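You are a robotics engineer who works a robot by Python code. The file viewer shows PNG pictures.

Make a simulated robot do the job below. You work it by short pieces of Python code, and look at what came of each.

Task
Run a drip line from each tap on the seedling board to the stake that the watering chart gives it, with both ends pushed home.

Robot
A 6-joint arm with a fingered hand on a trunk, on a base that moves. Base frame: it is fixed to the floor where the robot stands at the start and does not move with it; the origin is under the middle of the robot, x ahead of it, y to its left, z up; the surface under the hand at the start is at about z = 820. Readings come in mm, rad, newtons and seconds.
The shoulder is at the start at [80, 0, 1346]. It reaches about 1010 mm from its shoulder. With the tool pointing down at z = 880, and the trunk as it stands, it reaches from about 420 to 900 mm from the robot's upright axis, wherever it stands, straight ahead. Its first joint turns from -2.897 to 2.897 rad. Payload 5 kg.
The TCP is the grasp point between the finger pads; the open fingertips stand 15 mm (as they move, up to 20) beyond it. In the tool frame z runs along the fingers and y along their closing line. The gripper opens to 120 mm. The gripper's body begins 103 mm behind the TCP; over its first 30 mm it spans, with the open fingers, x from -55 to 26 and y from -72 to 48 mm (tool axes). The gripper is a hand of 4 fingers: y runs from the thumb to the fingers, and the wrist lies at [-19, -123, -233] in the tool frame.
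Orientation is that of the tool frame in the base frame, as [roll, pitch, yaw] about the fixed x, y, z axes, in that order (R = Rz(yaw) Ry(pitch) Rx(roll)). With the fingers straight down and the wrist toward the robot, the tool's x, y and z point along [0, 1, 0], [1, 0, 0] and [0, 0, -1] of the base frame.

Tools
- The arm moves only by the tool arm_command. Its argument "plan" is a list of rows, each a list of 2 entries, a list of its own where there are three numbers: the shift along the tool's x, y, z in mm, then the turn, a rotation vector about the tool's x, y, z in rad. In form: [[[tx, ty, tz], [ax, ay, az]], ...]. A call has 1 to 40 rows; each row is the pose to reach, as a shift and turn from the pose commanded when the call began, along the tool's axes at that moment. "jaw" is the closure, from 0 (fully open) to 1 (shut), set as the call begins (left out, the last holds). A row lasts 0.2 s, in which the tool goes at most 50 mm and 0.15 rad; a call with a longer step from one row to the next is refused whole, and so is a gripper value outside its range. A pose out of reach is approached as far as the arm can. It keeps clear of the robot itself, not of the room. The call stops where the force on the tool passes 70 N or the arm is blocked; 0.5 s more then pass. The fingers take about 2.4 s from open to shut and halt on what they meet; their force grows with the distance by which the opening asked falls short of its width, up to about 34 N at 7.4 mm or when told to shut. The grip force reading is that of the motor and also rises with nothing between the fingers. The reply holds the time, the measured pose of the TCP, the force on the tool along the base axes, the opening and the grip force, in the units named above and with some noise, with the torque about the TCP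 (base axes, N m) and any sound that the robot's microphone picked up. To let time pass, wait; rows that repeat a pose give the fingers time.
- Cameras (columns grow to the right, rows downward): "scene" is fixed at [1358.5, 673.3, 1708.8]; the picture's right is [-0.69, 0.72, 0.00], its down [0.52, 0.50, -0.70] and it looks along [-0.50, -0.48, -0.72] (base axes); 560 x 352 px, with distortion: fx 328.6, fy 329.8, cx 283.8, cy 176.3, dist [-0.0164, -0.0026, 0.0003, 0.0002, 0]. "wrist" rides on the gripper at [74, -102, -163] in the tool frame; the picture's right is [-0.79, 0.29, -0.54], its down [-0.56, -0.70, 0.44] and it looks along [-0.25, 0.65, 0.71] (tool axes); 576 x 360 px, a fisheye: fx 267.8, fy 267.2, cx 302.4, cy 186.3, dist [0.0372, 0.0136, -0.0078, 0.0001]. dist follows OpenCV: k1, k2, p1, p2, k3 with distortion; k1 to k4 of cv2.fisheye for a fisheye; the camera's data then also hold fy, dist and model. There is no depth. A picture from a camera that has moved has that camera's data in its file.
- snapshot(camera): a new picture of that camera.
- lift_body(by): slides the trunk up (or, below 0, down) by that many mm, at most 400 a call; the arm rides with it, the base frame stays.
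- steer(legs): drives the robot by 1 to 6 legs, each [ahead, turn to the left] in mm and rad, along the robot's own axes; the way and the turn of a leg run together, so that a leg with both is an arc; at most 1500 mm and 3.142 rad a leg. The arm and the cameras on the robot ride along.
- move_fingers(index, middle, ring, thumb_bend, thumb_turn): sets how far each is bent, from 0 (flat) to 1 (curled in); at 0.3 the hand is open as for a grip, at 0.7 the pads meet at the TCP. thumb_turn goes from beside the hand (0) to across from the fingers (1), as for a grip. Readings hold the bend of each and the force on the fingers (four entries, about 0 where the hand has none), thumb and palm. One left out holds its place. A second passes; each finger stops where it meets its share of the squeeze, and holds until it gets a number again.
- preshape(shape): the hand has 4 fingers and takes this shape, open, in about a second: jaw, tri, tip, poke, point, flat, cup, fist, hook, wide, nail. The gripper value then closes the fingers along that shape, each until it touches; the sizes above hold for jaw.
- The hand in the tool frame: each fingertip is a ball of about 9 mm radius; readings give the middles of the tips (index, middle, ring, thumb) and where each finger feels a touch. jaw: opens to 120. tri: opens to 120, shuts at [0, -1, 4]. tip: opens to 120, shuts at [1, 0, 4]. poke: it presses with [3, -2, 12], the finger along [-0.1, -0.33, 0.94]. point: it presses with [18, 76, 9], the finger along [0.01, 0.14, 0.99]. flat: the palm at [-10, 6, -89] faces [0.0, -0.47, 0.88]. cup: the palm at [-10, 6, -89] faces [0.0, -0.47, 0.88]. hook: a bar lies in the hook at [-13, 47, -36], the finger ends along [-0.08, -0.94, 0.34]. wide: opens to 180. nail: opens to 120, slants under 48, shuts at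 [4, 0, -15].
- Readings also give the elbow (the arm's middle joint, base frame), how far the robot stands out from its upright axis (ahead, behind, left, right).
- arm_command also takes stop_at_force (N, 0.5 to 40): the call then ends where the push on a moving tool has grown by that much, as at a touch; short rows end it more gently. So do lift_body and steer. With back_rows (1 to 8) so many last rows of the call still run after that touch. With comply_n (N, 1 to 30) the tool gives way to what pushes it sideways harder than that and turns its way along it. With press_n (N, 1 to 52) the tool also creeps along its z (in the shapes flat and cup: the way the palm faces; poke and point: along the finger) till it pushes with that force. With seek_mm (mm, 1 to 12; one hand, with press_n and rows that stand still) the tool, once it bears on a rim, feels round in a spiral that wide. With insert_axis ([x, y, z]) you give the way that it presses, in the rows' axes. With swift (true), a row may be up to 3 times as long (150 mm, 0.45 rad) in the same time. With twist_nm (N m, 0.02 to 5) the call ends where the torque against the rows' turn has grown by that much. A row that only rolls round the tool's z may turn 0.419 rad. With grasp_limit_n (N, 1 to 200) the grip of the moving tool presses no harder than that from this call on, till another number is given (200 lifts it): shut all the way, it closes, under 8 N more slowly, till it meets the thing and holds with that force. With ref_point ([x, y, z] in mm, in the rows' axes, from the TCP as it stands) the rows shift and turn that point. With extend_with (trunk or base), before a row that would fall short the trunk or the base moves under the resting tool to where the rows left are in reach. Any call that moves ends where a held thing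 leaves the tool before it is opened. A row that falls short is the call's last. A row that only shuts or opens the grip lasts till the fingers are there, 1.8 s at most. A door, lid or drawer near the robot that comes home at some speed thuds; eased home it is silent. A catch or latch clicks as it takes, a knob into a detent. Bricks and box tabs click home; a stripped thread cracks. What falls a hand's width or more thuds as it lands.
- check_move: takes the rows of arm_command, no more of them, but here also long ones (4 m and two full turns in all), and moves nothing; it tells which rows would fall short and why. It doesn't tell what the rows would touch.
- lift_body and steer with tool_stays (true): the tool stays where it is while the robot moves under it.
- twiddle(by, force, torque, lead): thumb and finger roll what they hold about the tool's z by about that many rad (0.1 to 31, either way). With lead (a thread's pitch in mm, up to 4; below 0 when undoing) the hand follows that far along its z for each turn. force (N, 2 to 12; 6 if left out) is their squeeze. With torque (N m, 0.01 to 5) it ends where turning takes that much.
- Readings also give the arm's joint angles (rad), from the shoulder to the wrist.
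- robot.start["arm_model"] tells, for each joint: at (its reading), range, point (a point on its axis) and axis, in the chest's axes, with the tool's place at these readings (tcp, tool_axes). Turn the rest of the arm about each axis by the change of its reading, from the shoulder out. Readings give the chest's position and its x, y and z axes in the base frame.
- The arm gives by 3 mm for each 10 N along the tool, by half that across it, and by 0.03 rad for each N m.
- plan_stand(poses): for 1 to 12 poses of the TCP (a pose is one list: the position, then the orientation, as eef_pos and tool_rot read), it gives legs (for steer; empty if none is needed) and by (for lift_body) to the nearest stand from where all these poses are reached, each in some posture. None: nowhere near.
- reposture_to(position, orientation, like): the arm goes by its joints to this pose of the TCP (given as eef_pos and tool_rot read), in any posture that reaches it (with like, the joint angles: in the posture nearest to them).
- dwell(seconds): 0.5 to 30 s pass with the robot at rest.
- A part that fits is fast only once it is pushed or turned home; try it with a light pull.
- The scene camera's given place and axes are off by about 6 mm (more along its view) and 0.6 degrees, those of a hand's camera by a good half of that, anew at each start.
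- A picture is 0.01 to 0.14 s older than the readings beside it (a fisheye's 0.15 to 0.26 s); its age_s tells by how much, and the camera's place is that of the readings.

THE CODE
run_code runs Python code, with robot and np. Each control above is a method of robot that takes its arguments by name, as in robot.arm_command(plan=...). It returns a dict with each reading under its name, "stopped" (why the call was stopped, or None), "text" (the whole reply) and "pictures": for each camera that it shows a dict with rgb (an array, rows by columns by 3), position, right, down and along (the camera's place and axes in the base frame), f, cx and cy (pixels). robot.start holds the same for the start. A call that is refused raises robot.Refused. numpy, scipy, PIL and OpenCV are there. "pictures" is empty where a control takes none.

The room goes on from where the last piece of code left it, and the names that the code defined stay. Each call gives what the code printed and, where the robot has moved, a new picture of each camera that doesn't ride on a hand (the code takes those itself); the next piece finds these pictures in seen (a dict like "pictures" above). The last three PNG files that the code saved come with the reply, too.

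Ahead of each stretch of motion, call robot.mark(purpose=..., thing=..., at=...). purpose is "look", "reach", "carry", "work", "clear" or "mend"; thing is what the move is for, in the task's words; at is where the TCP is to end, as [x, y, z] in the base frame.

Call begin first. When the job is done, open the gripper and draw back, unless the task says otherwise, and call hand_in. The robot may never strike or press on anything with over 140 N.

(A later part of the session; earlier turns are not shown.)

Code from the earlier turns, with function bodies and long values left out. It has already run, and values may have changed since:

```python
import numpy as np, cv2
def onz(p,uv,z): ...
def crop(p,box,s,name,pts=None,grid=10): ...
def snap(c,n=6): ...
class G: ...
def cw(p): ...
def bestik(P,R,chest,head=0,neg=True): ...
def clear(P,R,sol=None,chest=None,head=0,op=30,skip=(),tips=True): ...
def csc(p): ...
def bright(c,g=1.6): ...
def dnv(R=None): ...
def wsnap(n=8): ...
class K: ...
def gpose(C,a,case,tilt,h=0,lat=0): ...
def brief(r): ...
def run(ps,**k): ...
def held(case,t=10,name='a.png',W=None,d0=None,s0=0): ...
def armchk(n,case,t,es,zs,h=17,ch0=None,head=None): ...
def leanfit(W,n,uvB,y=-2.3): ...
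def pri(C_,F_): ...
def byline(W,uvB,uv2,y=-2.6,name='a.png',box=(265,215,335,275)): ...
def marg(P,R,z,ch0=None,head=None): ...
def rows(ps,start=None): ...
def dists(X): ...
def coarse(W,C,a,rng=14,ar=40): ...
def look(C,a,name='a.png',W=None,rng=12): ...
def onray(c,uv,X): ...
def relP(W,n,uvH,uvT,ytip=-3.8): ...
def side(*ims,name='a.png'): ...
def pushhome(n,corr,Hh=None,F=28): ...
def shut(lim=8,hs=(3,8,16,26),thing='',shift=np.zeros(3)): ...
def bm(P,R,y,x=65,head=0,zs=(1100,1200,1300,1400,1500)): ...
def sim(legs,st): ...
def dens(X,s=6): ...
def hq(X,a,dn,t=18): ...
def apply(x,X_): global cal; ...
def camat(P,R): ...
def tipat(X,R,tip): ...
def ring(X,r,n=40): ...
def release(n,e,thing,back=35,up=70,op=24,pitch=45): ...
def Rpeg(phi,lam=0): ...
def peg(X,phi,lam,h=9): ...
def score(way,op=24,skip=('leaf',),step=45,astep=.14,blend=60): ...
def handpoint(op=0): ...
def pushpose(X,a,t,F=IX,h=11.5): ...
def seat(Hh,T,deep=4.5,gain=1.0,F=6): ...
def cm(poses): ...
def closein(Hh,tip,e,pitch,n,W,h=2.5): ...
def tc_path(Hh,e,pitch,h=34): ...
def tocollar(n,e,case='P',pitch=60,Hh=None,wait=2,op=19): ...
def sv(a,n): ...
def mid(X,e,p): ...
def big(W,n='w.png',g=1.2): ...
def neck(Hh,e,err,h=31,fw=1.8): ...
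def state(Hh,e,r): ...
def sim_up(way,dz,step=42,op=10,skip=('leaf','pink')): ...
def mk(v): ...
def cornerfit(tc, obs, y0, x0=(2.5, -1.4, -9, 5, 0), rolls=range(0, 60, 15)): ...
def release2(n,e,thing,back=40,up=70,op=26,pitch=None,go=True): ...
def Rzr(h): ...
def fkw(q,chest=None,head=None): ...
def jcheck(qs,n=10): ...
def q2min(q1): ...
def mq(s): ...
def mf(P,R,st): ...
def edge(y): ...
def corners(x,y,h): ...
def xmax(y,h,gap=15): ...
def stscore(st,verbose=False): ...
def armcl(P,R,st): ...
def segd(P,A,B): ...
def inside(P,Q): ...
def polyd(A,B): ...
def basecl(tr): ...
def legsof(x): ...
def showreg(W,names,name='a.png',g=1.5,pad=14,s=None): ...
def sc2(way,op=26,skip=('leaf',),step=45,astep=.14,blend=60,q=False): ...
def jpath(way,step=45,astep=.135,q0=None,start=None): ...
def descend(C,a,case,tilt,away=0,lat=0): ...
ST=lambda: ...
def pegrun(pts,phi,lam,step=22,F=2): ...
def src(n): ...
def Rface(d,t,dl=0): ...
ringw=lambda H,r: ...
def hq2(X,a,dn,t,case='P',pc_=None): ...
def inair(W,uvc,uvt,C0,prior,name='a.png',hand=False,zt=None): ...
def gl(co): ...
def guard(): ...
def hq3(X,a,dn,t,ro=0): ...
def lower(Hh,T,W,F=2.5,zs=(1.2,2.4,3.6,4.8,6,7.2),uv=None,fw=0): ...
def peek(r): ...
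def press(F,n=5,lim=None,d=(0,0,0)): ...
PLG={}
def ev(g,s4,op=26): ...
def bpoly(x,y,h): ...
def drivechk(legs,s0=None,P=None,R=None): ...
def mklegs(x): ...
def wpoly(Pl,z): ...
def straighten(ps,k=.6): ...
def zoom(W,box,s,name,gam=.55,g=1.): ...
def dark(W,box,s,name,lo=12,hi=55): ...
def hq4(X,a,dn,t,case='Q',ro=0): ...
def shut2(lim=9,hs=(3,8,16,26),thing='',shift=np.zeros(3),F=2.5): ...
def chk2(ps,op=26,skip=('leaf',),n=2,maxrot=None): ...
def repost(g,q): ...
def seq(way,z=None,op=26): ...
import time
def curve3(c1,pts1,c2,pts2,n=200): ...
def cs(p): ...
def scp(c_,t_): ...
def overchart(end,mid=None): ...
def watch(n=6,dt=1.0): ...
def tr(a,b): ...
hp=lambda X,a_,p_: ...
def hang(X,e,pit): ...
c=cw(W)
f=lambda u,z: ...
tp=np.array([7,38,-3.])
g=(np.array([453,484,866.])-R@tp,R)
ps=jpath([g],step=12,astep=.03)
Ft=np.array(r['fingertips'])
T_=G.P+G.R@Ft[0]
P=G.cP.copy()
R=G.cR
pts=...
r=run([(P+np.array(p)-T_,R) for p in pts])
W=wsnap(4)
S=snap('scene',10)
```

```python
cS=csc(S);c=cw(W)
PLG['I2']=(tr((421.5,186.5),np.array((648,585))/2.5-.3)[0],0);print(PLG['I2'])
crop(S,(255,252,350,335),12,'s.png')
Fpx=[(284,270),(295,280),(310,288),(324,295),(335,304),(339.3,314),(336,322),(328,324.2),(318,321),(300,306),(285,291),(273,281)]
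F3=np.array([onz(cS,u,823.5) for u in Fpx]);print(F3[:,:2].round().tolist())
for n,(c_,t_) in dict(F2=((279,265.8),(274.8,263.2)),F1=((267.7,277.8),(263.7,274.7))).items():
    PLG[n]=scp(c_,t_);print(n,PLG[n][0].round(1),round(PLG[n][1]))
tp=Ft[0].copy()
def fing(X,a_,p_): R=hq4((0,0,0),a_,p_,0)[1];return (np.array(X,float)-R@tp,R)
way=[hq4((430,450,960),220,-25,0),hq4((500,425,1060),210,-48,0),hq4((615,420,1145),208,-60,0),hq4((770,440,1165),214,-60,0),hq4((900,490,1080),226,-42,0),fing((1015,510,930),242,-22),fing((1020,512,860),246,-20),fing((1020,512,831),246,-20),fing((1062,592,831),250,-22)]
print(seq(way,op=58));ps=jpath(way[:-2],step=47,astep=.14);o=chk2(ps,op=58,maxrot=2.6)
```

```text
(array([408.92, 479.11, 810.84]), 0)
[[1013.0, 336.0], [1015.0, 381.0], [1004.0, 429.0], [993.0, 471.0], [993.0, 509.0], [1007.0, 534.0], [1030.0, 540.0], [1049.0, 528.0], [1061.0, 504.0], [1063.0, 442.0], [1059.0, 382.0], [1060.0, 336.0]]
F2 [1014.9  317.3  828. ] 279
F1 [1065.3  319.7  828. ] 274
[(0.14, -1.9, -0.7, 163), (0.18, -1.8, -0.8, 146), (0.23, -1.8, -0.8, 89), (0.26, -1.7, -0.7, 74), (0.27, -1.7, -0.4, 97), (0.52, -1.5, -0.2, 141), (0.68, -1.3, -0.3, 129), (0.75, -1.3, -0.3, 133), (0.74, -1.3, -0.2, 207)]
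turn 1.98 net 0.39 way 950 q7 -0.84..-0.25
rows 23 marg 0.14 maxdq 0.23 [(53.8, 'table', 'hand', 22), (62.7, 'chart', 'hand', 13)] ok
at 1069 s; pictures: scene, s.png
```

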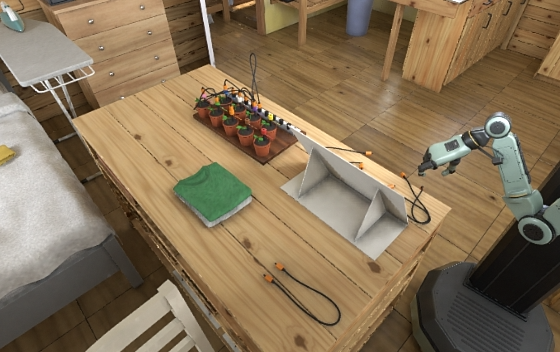

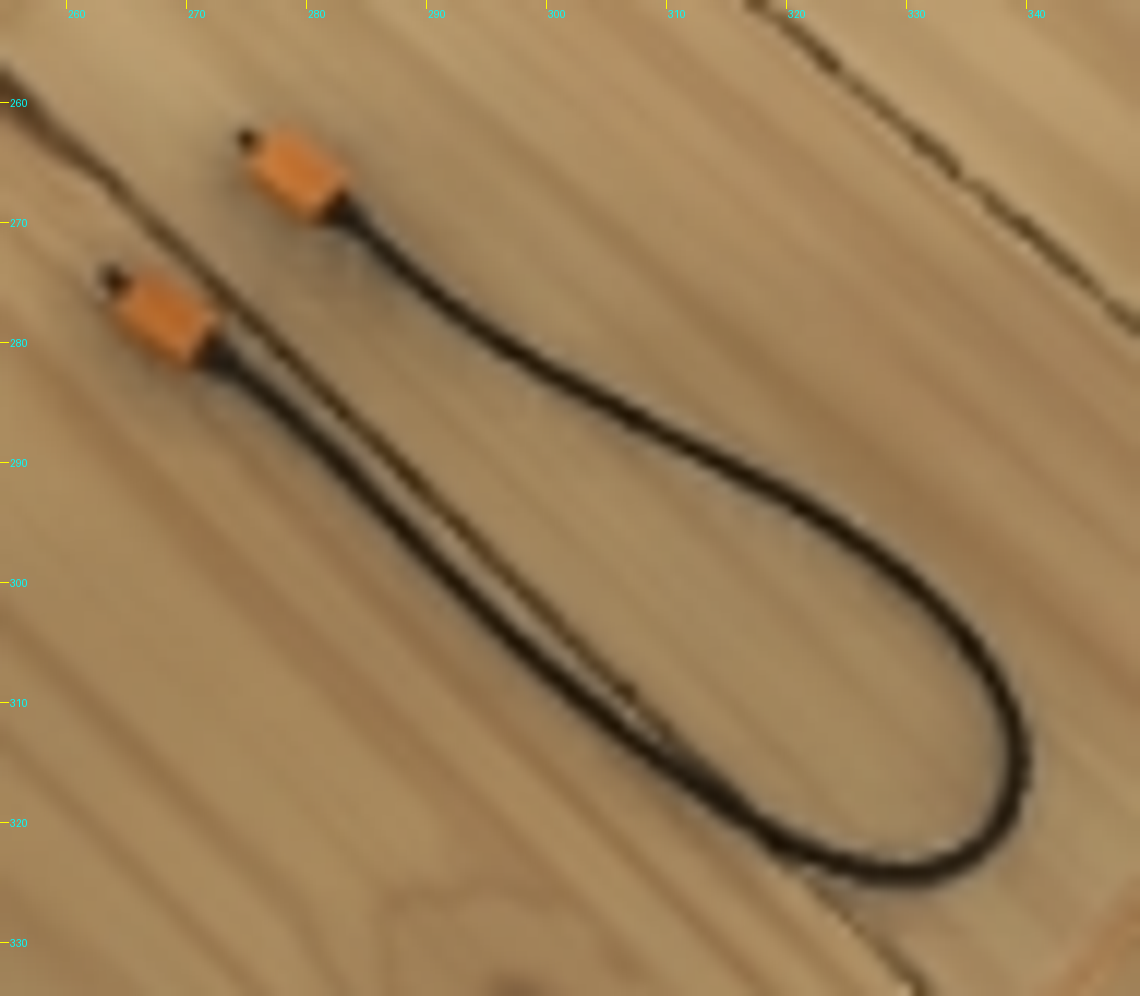

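```python
way[5]=fing((1018,510,930),242,-22);way[6]=fing((1024,514,862),246,-20)
ps=jpath(way[:7],step=47,astep=.14);o=chk2(ps,op=58,maxrot=2.6);assert o
robot.mark(purpose='reach',thing='drip line',at=fing((1025,515,831),246,-20)[0].round().tolist())
ps=ps[:-1]+[fing((1024,514,858),246,-20),fing((1025,515,843),246,-20),fing((1025,515,834),246,-20),fing((1026,517,831.5),246,-20)]
r=run(ps);print((G.P+G.R@np.array(r['fingertips'][0])).round(1))
W=wsnap(3);big(W,'w.png')
```

```text
turn 1.97 net 0.39 way 950 q7 -0.84..-0.24
rows 23 marg 0.14 maxdq 0.23 [(55.8, 'table', 'hand', 22), (62.7, 'chart', 'hand', 13)] ok
t 1074.4 P [990.1, 528.1, 825.9] F [0.1, 0.9, 1.5] w 58.3 ff 0.1 1.4 ['touch: [-, -, -, [9.0, -37.4, 3.0]]'] 
[1025.6  515.8  832.8]
at 1074 s; pictures: scene, w.png
```

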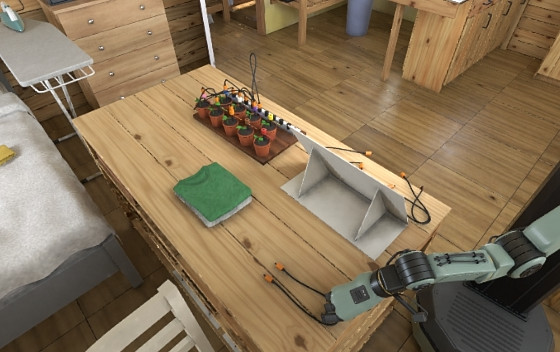

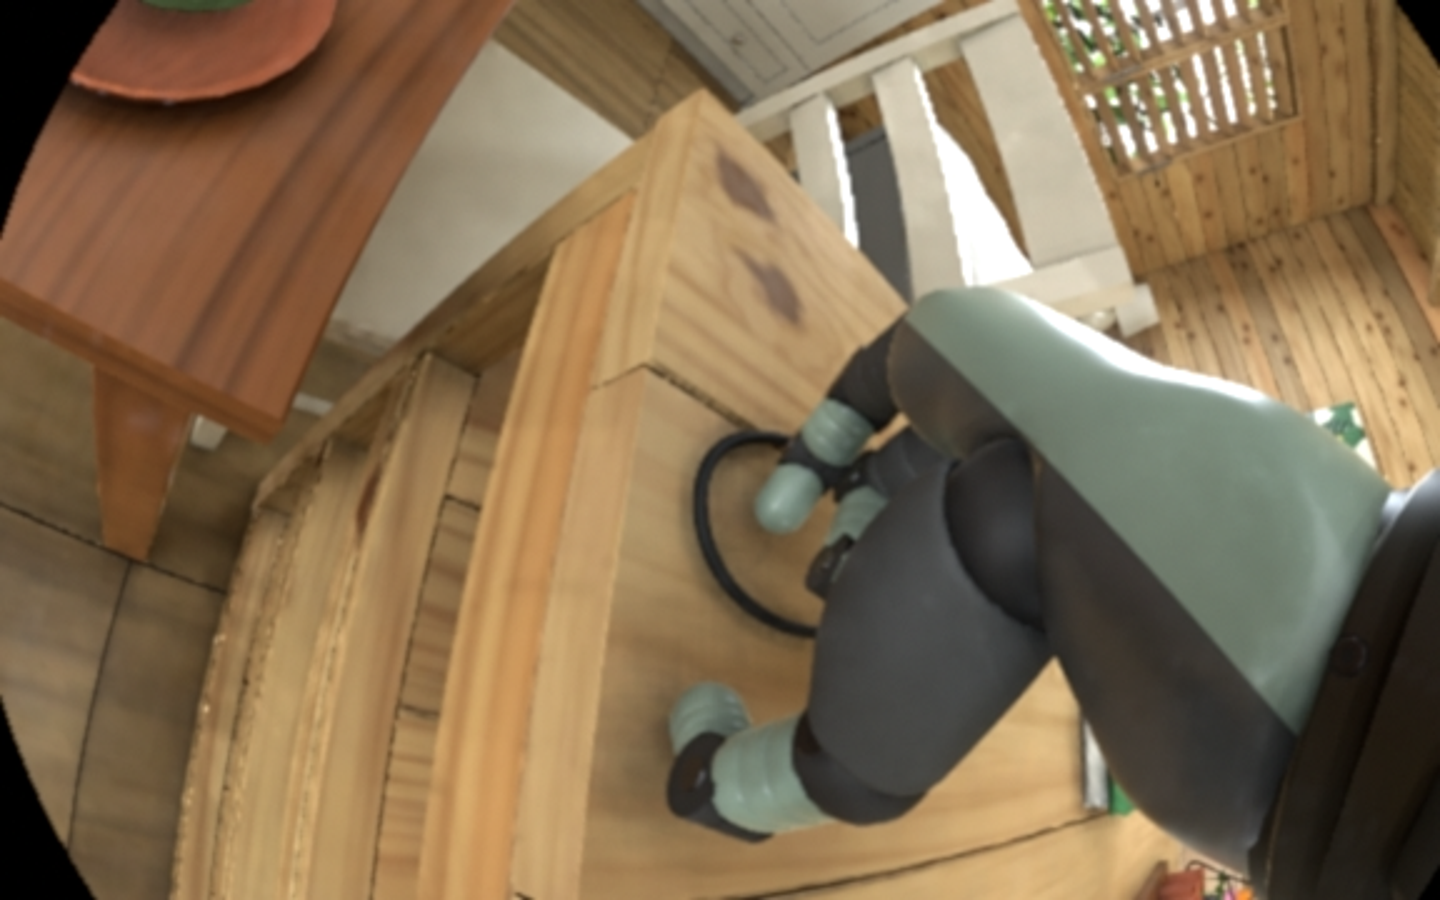

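```python
pts=[(1029,524,832.3),(1035,535,832),(1044,547,831.5),(1055,558,831),(1067,570,831),(1079,581,831),(1088,590,831),(1086,586,842),(1078,570,865)]
ps=[fing(p,246,-20) for p in pts]
robot.mark(purpose='work',thing='drip line',at=ps[-3][0].round().tolist())
r=run(ps)
S=snap('scene',8);W=wsnap(3);big(W,'w.png');crop(S,(255,252,380,352),9,'s.png')
```

```text
t 1076.6 P [1043.5, 581.7, 859.5] F [-0.7, -0.7, 0.4] w 57.9 ff 0.1 0.0 []
at 1077 s; pictures: scene, w.png, s.png
```

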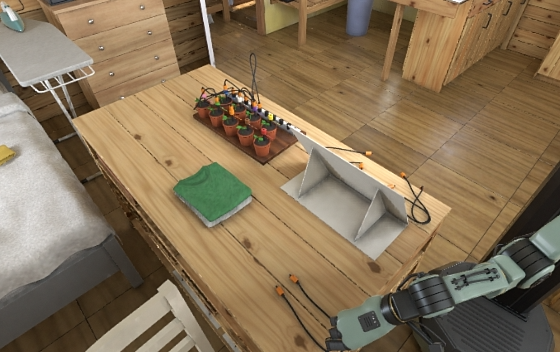

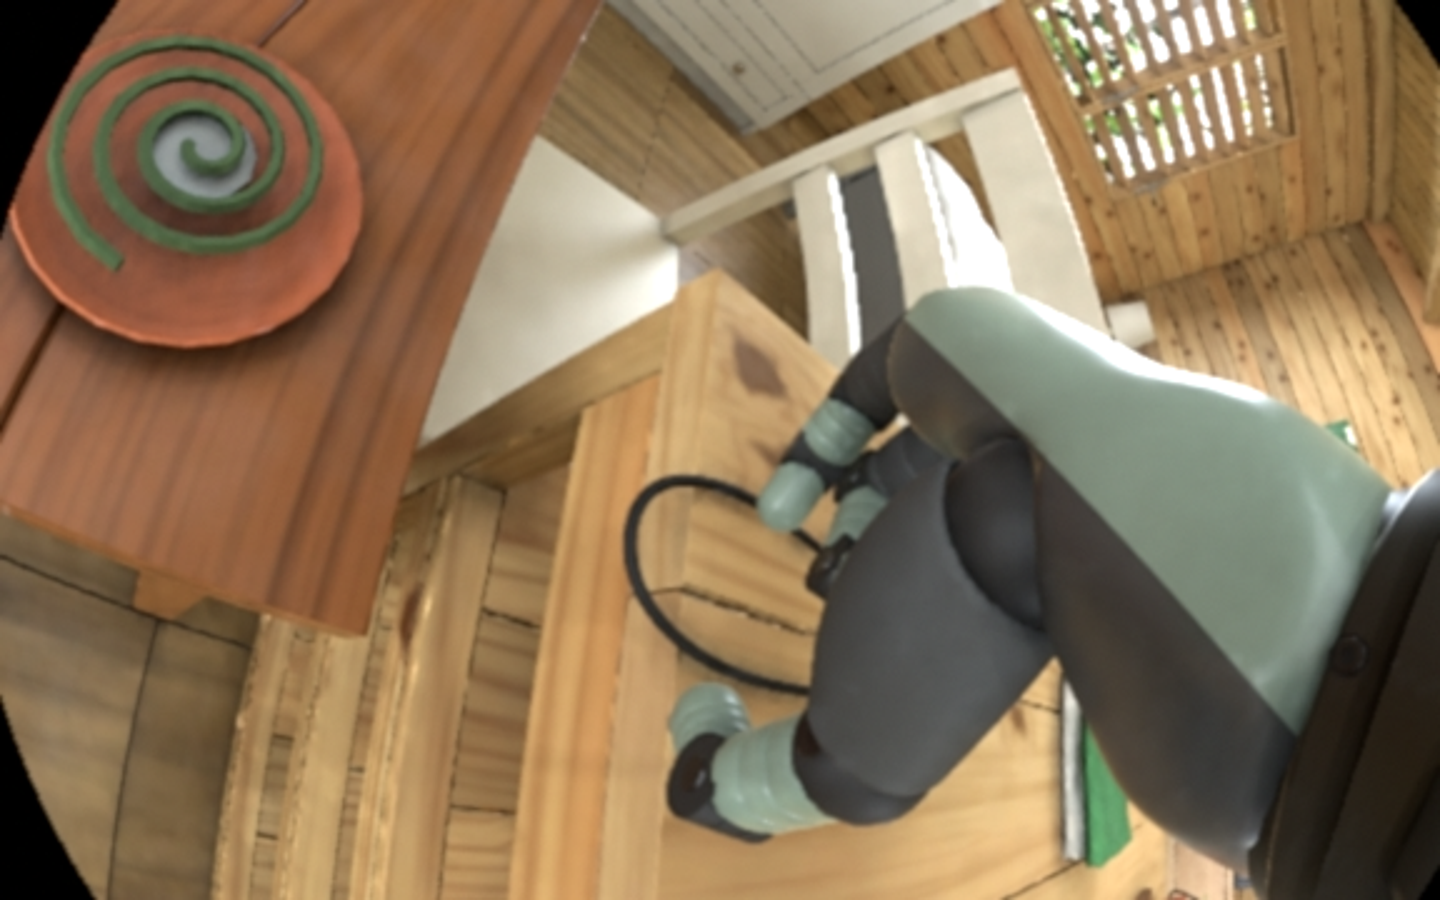

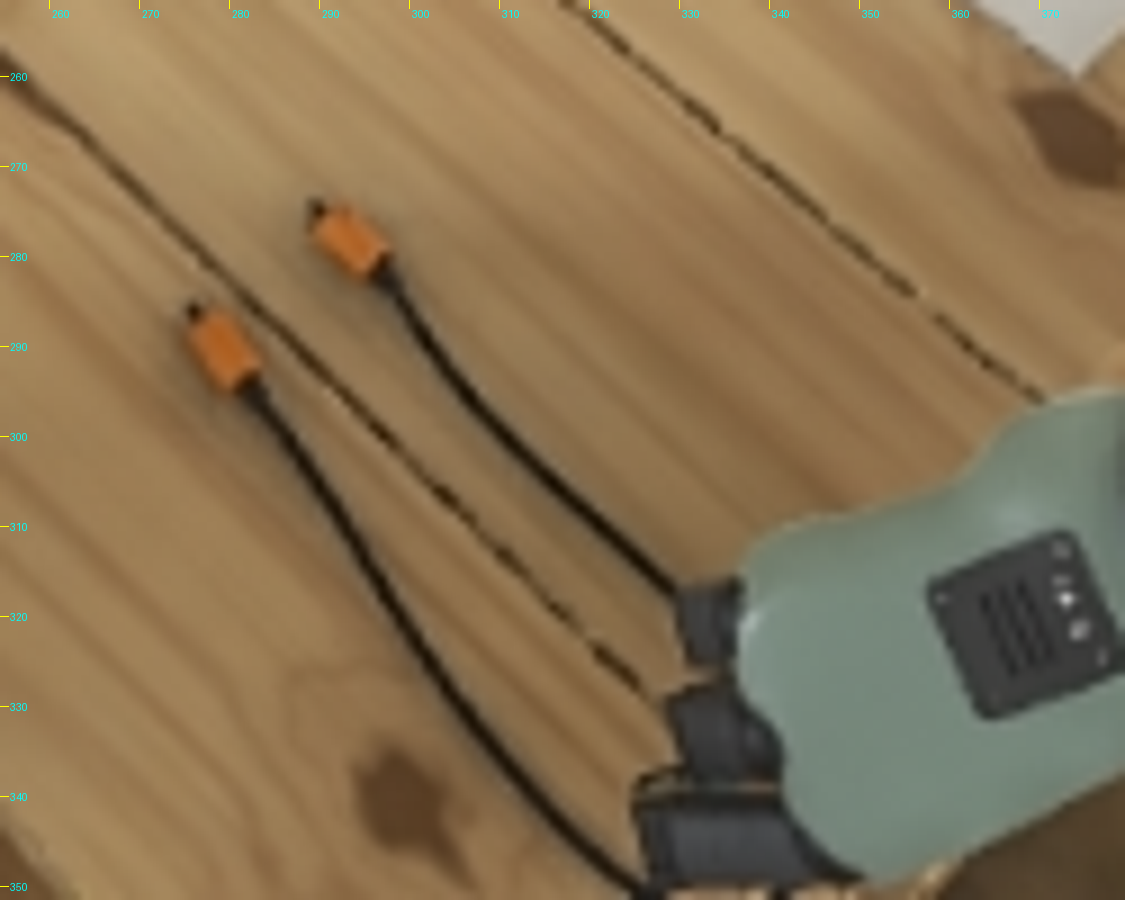

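```python
cS=csc(S)
for n,(c_,t_) in dict(F2=((293.5,278.3),(289.7,274.7)),F1=((279.5,290.3),(276.1,286.1))).items():
    PLG[n]=scp(c_,t_);print(n,PLG[n][0].round(1),round(PLG[n][1]))
C,a=PLG['F2']
for h_ in (a,a-8,a-15):
    print(round(h_),[(t_,ev(gpose(C,h_,'Q',t_,-3),ST())) for t_ in (15,20,25,30,35)])
```

```text
F2 [1015.4  375.8  828. ] 267
F1 [1069.6  371.   828. ] 261
267 [(15, (-1, -99)), (20, (-0.03, -0.8)), (25, (0.28, 14.8)), (30, (0.4, 31.7)), (35, (0.49, 45.7))]
259 [(15, (-1, -99)), (20, (0.16, 12.4)), (25, (0.31, 29.8)), (30, (0.39, 46.2)), (35, (0.45, 61.6))]
252 [(15, (-1, -99)), (20, (0.19, 25.0)), (25, (0.29, 41.4)), (30, (0.35, 57.4)), (35, (0.39, 72.5))]
at 1077 s; pictures: none, as the robot has not moved
```

```python
way=[hq4((1035,480,885),255,-28,0),gpose(C,264,'Q',32,36)]
ps=jpath(way,step=40,astep=.12);o=chk2(ps);assert o
robot.mark(purpose='reach',thing='drip line',at=ps[-1][0].round().tolist())
r=run(ps,jaw=1-26/120)
C,a=look(C,a);W=K.W;big(W,'w.png')
```

```text
turn 0.38 net 0.38 way 222 q7 -0.81..-0.19
rows 8 marg 0.56 maxdq 0.11 [(34.5, 'chart', 'arm', 7), (52.0, 'table', 'hand', 7)] ok
t 1078.6 P [1016.5, 365.5, 856.8] F [0.3, 0.3, -0.5] w 26.0 ff 0.0 0.1 [] 
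cost 0.049 [1010.66  379.9   827.31] heading -94.3 slope -0.01
at 1079 s; pictures: scene, a.png, w.png
```

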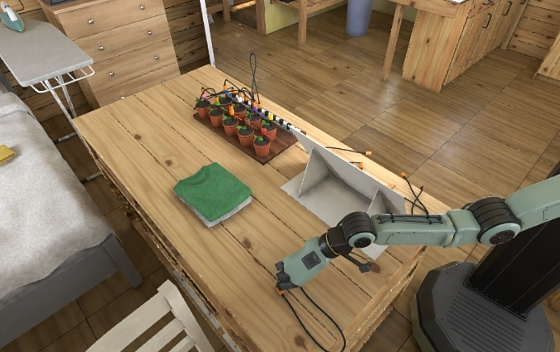

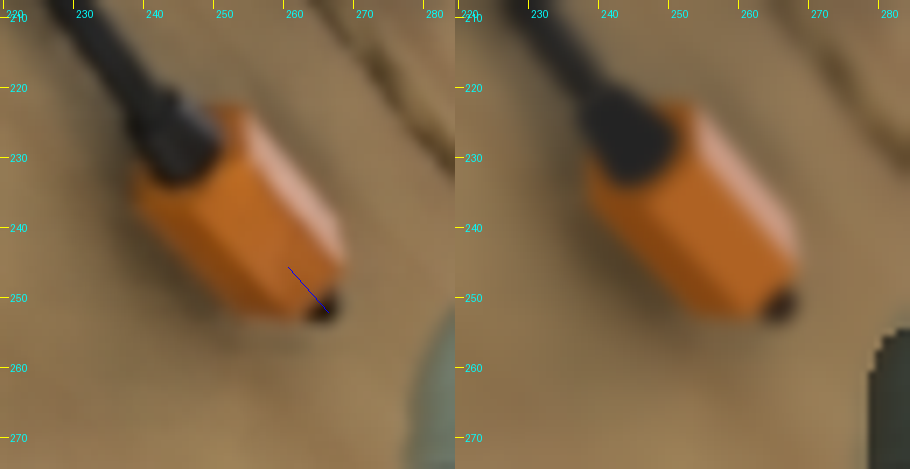

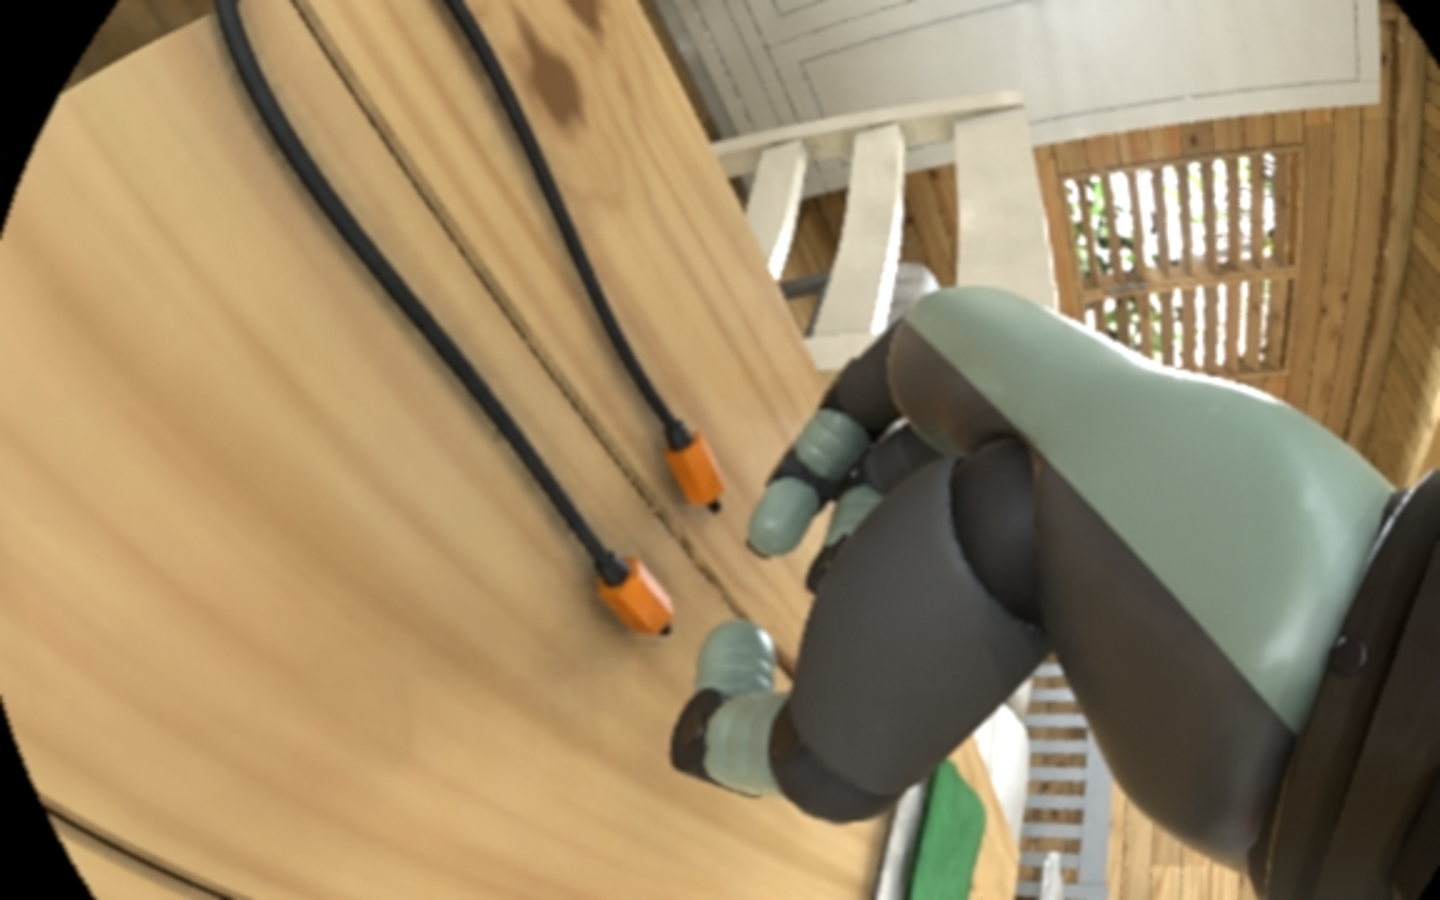

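```python
C=np.array([1012.3,378.3,827.3]);a=265
print(ev(gpose(C,a,'Q',32,-3),ST()))
robot.mark(purpose='reach',thing='drip line',at=gpose(C,a,'Q',32,0)[0].round().tolist())
dz=descend(C,a,'Q',32)
```

```text
(0.48, 41.4)
t 1081.2 P [1013.6, 369.2, 818.9] F [-1.0, -0.5, 0.9] w 26.0 ff 1.0 0.1 ['touch: [[7.7, 17.3, -4.9], -, -, -]'] stopped in row 8: the force on the tool changed by as much as was aske
touch [array([1031.6,  376.8,  819. ]), None, None, None] dz -0.8
at 1081 s; pictures: scene, w.png
```

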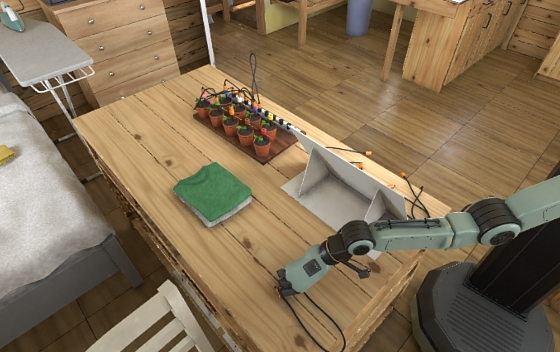

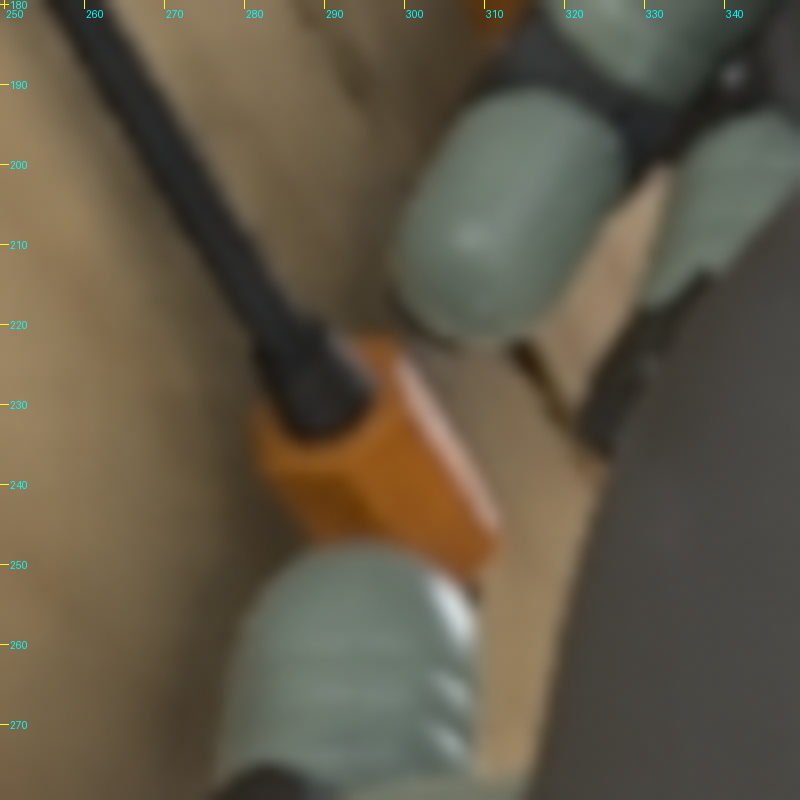

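```python
r=shut2(9,(3,8,14),'drip line')
W=wsnap(6);K.W=W;crop(bright(W,1.3),(250,180,350,280),8,'a.png')
wA=[hq4((1020,400,900),262,-40,0),hq4((1035,450,1020),260,-58,0),hq4((1030,470,1180),258,-74,0),hq4((990,440,1380),254,-80,0),hq4((880,385,1565),246,-80,0),hq4((740,340,1595),234,-80,0),hq4((595,300,1580),216,-80,0),hq4((515,290,1450),204,-80,0),hq4((490,290,1320),198,-80,0)]
print(seq(wA))
```

```text
t 1083.7 P [1014.5, 369.2, 820.2] F [0.7, 0.3, 2.7] w 9.3 ff 9.4 7.6 ['mean force: [0.61, -0.04, 2.5]', 'touch: [[1.5, 6.5, -7.5], -, -, [-1.3, -10.1, -7.6]]'] 
t 1085.1 P [1013.5, 369.5, 833.8] F [0.1, -0.3, 1.0] w 0.0 ff 1.2 0.0 ['touch: [[8.4, 0.0, -10.3], -, -, -]'] stopped in row 3: the held thing left the tool; the commanded pose is 
[(0.79, -1.0, -0.7, 73), (0.91, -1.1, -0.7, 157), (0.82, -1.2, -0.9, 207), (0.69, -1.3, -1.1, 208), (0.55, -1.5, -1.2, 252), (0.45, -1.6, -1.3, 240), (0.43, -1.6, -1.3, 223), (0.43, -1.6, -1.2, 149), (0.49, -1.5, -1.1, 134)]
at 1085 s; pictures: scene, a.png
```

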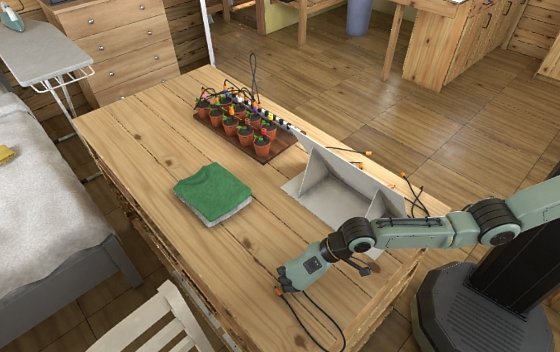

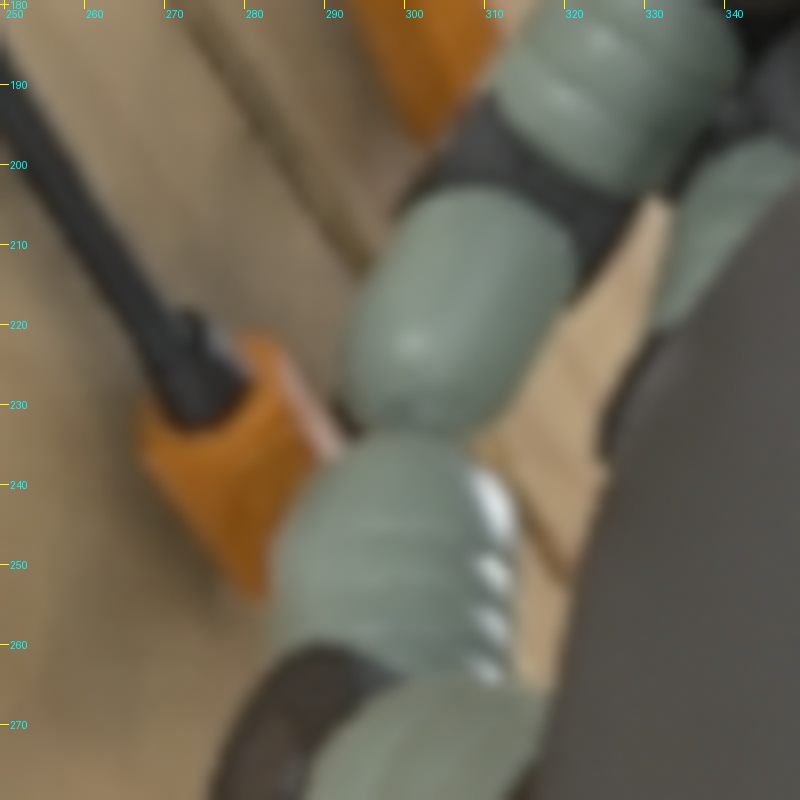

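```python
st=ST()
for z in (1276,1200,1130,1060):
    for h_ in (250,258,265):
        print(z,h_,[(t_,)+tuple(np.round(ev(gpose(C,h_,'Q',t_,-3),st[:3]+(z,)),2).tolist()) for t_ in (0,5,10,15,20)])
g=gpose(C,258,'Q',15,-3);ch=np.array([st[0],st[1],1130]);s=bestik(*g,ch,G.head);print(s and np.round(s[0],2),s and clear(*g,s,ch,G.head,26)[:4])
```

```text
1276 250 [(0, -1, -99), (5, -1, -99), (10, -1, -99), (15, 0.13, 13.4), (20, 0.26, 29.4)]
1276 258 [(0, -1, -99), (5, -1, -99), (10, -1, -99), (15, -1, -99), (20, 0.25, 15.5)]
1276 265 [(0, -1, -99), (5, -1, -99), (10, -1, -99), (15, -1, -99), (20, 0.18, 1.9)]
1200 250 [(0, -1, -99), (5, 0.24, -5.7), (10, 0.37, 10.0), (15, 0.45, 25.6), (20, 0.52, 41.2)]
1200 258 [(0, -1, -99), (5, -1, -99), (10, 0.27, -3.5), (15, 0.41, 12.2), (20, 0.51, 27.7)]
1200 265 [(0, -1, -99), (5, -1, -99), (10, 0.09, -16.5), (15, 0.34, 0.1), (20, 0.48, 15.4)]
1130 250 [(0, 0.28, -8.3), (5, 0.41, 8.4), (10, 0.5, 21.8), (15, 0.57, 35.9), (20, 0.63, 50.5)]
1130 258 [(0, -1, -99), (5, 0.28, -6.7), (10, 0.43, 10.4), (15, 0.53, 23.5), (20, 0.62, 37.4)]
1130 265 [(0, -1, -99), (5, -1, -99), (10, 0.33, -2.2), (15, 0.48, 13.0), (20, 0.59, 25.8)]
1060 250 [(0, 0.35, -0.8), (5, 0.46, 15.0), (10, 0.54, 30.4), (15, 0.61, 45.4), (20, 0.67, 59.3)]
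1060 258 [(0, 0.13, -18.7), (5, 0.35, 0.8), (10, 0.48, 17.1), (15, 0.58, 32.8), (20, 0.66, 46.6)]
1060 265 [(0, -1, -99), (5, 0.18, -14.0), (10, 0.39, 4.9), (15, 0.53, 21.0), (20, 0.64, 35.7)]
[ 0.85  1.09  0.    0.78  0.16 -1.21 -0.66] [(15.0, 'table', 'hand'), (23.5, 'chart', 'arm'), (244.5, 'shirt', 'hand'), (465.8, 'board', 'hand')]
at 1085 s; pictures: none, as the robot has not moved
```

```python
for z in (1276,1180):
  for (x,y) in ((970,385),(990,400),(1012,410),(1012,430),(1035,410),(1035,440)):
    print(z,(x,y),[(h_,)+tuple(np.round(ev(gpose((x,y,828),h_,'Q',3,-3),st[:3]+(z,)),2).tolist()) for h_ in (225,235,245,255,265)])
```

```text
1276 (970, 385) [(225, 0.56, 11.1), (235, 0.52, -4.2), (245, 0.44, -15.1), (255, 0.29, -31.8), (265, -1, -99)]
1276 (990, 400) [(225, 0.52, 29.0), (235, 0.49, 13.4), (245, 0.41, -0.2), (255, 0.26, -20.0), (265, -1, -99)]
1276 (1012, 410) [(225, 0.43, 44.1), (235, 0.4, 27.8), (245, 0.31, 9.7), (255, 0.06, -8.0), (265, -1, -99)]
1276 (1012, 430) [(225, 0.55, 57.3), (235, 0.53, 41.1), (245, 0.47, 25.5), (255, 0.35, 9.0), (265, 0.08, -9.7)]
1276 (1035, 410) [(225, 0.16, 49.0), (235, 0.09, 33.0), (245, -1, -99), (255, -1, -99), (265, -1, -99)]
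1276 (1035, 440) [(225, 0.44, 71.6), (235, 0.42, 55.8), (245, 0.35, 38.4), (255, 0.19, 20.5), (265, -1, -99)]
1180 (970, 385) [(225, 0.73, 24.6), (235, 0.73, 9.3), (245, 0.67, -7.5), (255, 0.57, -23.6), (265, 0.42, -32.7)]
1180 (990, 400) [(225, 0.73, 41.8), (235, 0.7, 25.8), (245, 0.65, 9.3), (255, 0.55, -6.7), (265, 0.4, -20.0)]
1180 (1012, 410) [(225, 0.65, 55.1), (235, 0.63, 39.3), (245, 0.58, 23.0), (255, 0.47, 7.1), (265, 0.3, -7.5)]
1180 (1012, 430) [(225, 0.72, 69.0), (235, 0.73, 53.6), (245, 0.69, 37.2), (255, 0.6, 21.1), (265, 0.48, 5.8)]
1180 (1035, 410) [(225, 0.5, 61.3), (235, 0.48, 45.7), (245, 0.41, 29.5), (255, 0.26, 13.0), (265, -1, -99)]
1180 (1035, 440) [(225, 0.66, 82.6), (235, 0.65, 67.0), (245, 0.6, 50.9), (255, 0.52, 34.8), (265, 0.37, 19.3)]
at 1085 s; pictures: none, as the robot has not moved
```

```python
robot.mark(purpose='mend',thing='drip line',at=gpose(C,a,'Q',28,0)[0].round().tolist())
r=run([gpose(C,a,'Q',31,17),gpose(C,a,'Q',29,20),gpose(C,a,'Q',28,20)],jaw=1-26/120)
C2,a2=look(C,a)
tr_=[((1010,388),261,25),((1008,398),256,20),((1006,408),251,15),((1004,418),246,10),((1002,426),241,6),((1000,433),237,2)]
print([ev(gpose(p+(828,),h_,'Q',t_,-3),ST()) for p,h_,t_ in tr_])
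```

```text
t 1086.2 P [1014.7, 367.8, 837.8] F [0.3, 0.1, -0.1] w 26.2 ff 0.0 0.0 [] 
cost 0.051 [1010.63  378.59  827.32] heading -98.2 slope 0.00
[(0.46, 35.1), (0.47, 35.2), (0.49, 34.4), (0.53, 33.2), (0.57, 33.7), (0.61, 32.1)]
at 1086 s; pictures: scene, a.png
```

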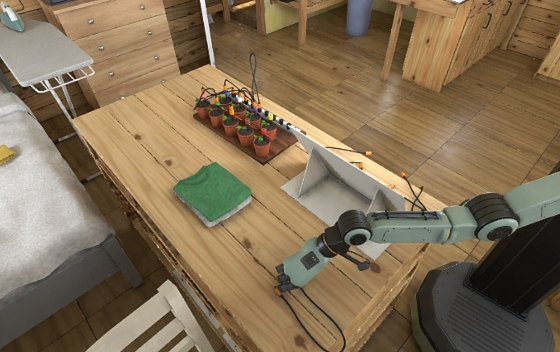

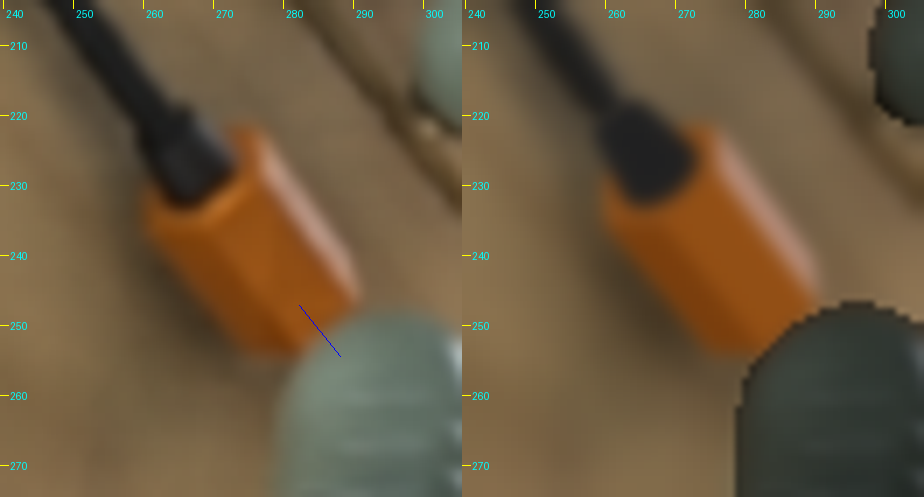

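```python
C=np.array([1011.8,377.6,827.3]);a=261
dz=descend(C,a,'Q',26)
off=G.cP-gpose(C,a,'Q',26,0)[0];print(off)
r=run([(G.cP+[0,0,.3],G.cR)]*4,jaw=1.0,grasp_limit_n=4.5)
```

```text
t 1088.1 P [1011.8, 369.2, 819.6] F [0.4, -0.4, 0.4] w 26.2 ff 0.6 0.0 ['touch: [[8.7, 17.9, -5.2], -, -, -]'] stopped in row 7: the force on the tool changed by as much as was aske
touch [array([1031.1,  376.4,  820.5]), None, None, None] dz 0.9
[-0.43  0.41  0.88]
t 1089.9 P [1012.0, 369.3, 820.0] F [-0.1, 0.0, 0.8] w 8.8 ff 2.8 2.6 ['mean force: [0.3, 0.28, 1.14]', 'touch: [[6.7, 6.4, -12.0], -, -, [3.3, -10.3, -10.4]]']
at 1090 s; pictures: scene, w.png
```

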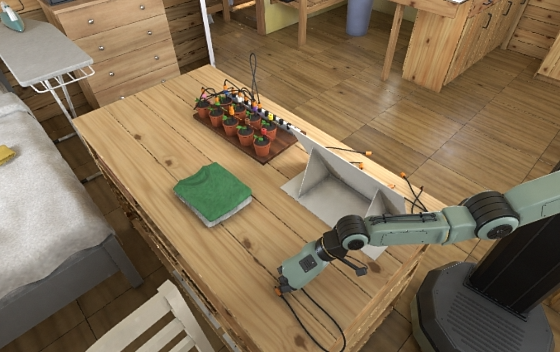

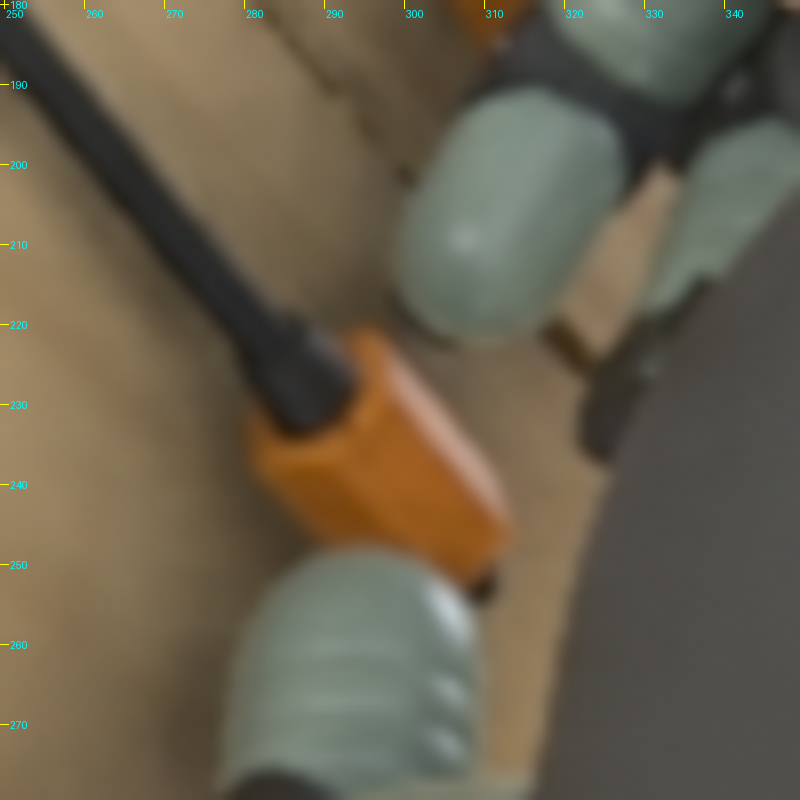

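```python
n_=9;ps=[]
for i in range(1,n_+1):
    u=i/n_;p=C[:2]+(np.array([1000,433])-C[:2])*u
    ps.append(gpose(np.r_[p,828],261+(237-261)*u,'Q',26+(1-26)*u,1.0-2.0*u))
o=chk2(ps,op=9);assert o
robot.mark(purpose='mend',thing='drip line',at=ps[-1][0].round().tolist())
r=run(ps)
W=wsnap(6);K.W=W;crop(bright(W,1.3),(250,180,350,280),8,'a.png');big(W,'w.png')
```

```text
turn 0.60 net 0.60 way 60 q7 -0.69..-0.19
rows 9 marg 0.41 maxdq 0.07 [(17.2, 'table', 'hand', 8), (28.7, 'chart', 'arm', 8)] ok
t 1092.1 P [998.9, 426.2, 815.7] F [0.4, -1.8, 3.4] w 8.8 ff 4.5 3.5 ['touch: [[5.0, 5.6, -10.8], -, -, [3.0, -8.5, -12.4]]']
at 1092 s; pictures: scene, a.png, w.png
```

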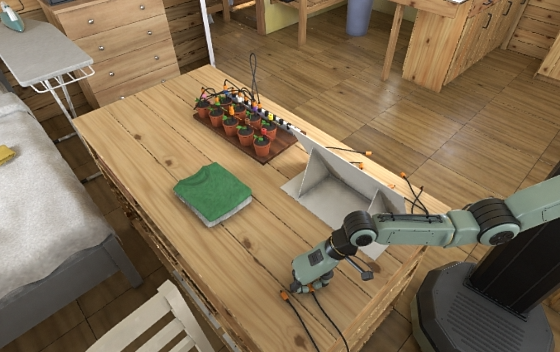

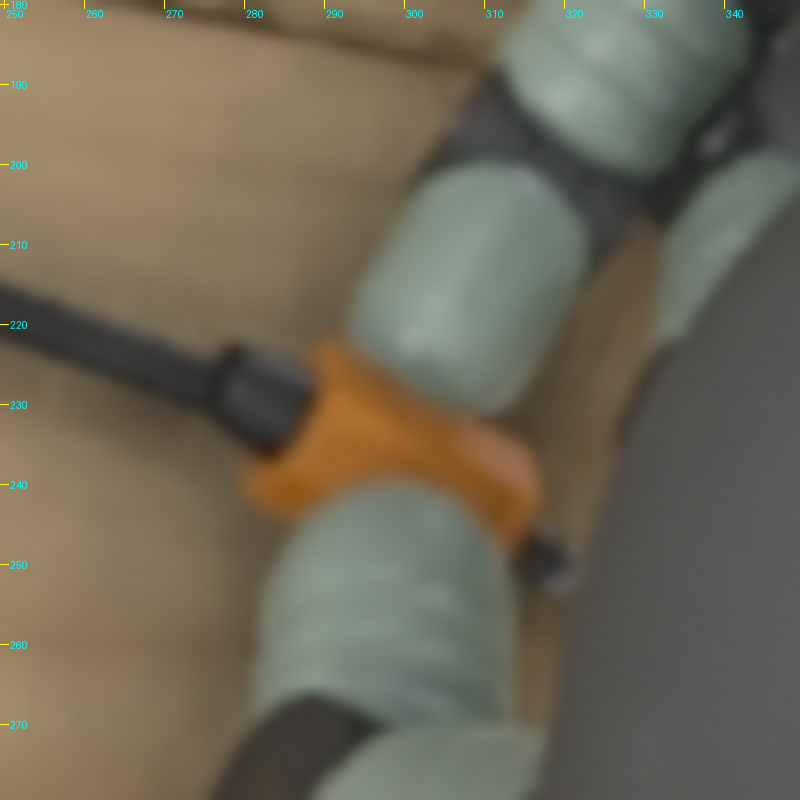

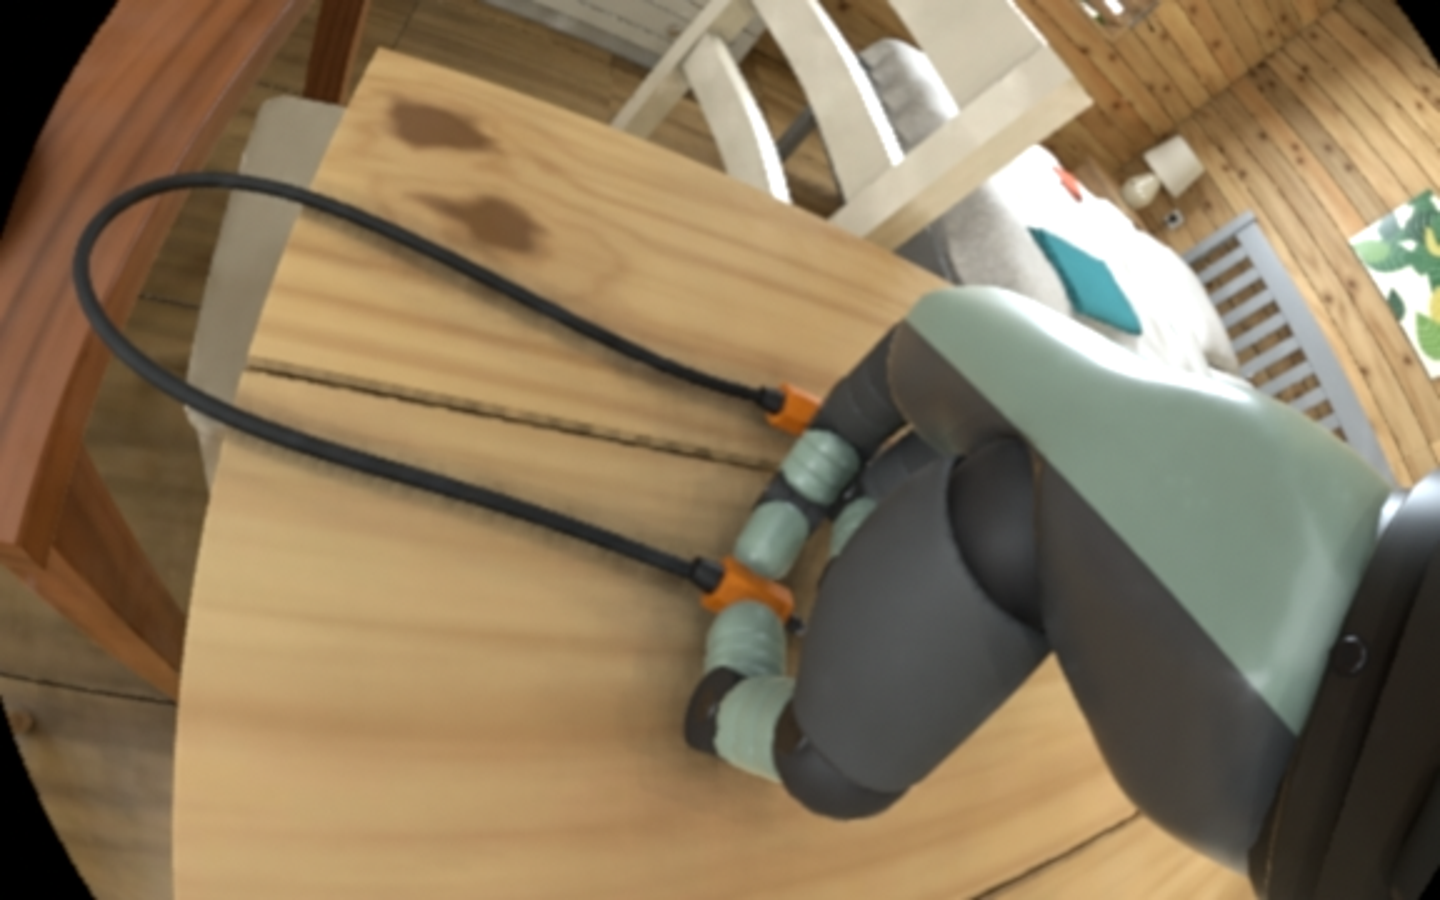

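```python
r=run([(G.cP,G.cR)]*4,press_n=3.5,insert_axis=dnv(),jaw=1.0,grasp_limit_n=8)
P=G.cP.copy();R=G.cR;robot.mark(purpose='carry',thing='drip line',at=[395,300,825])
r=run([(P+[0,0,z],R) for z in (3,8,16)])
W=wsnap(6);K.W=W;crop(bright(W,1.3),(250,180,350,280),8,'a.png')
```

```text
t 1093.1 P [998.8, 426.1, 815.3] F [-0.1, -1.9, 4.6] w 9.8 ff 5.5 5.4 ['mean force: [0.28, -1.51, 2.89]', 'touch: [[5.7, 5.8, -12.1], -, -, [3.7, -9.0, -12.7]]'] 
t 1094.1 P [1000.4, 428.1, 828.9] F [0.1, 0.5, -1.0] w 7.6 ff 2.7 2.5 ['touch: [[0.8, 5.3, -8.8], -, -, [3.8, -9.8, -11.3]]']
at 1094 s; pictures: scene, a.png
```

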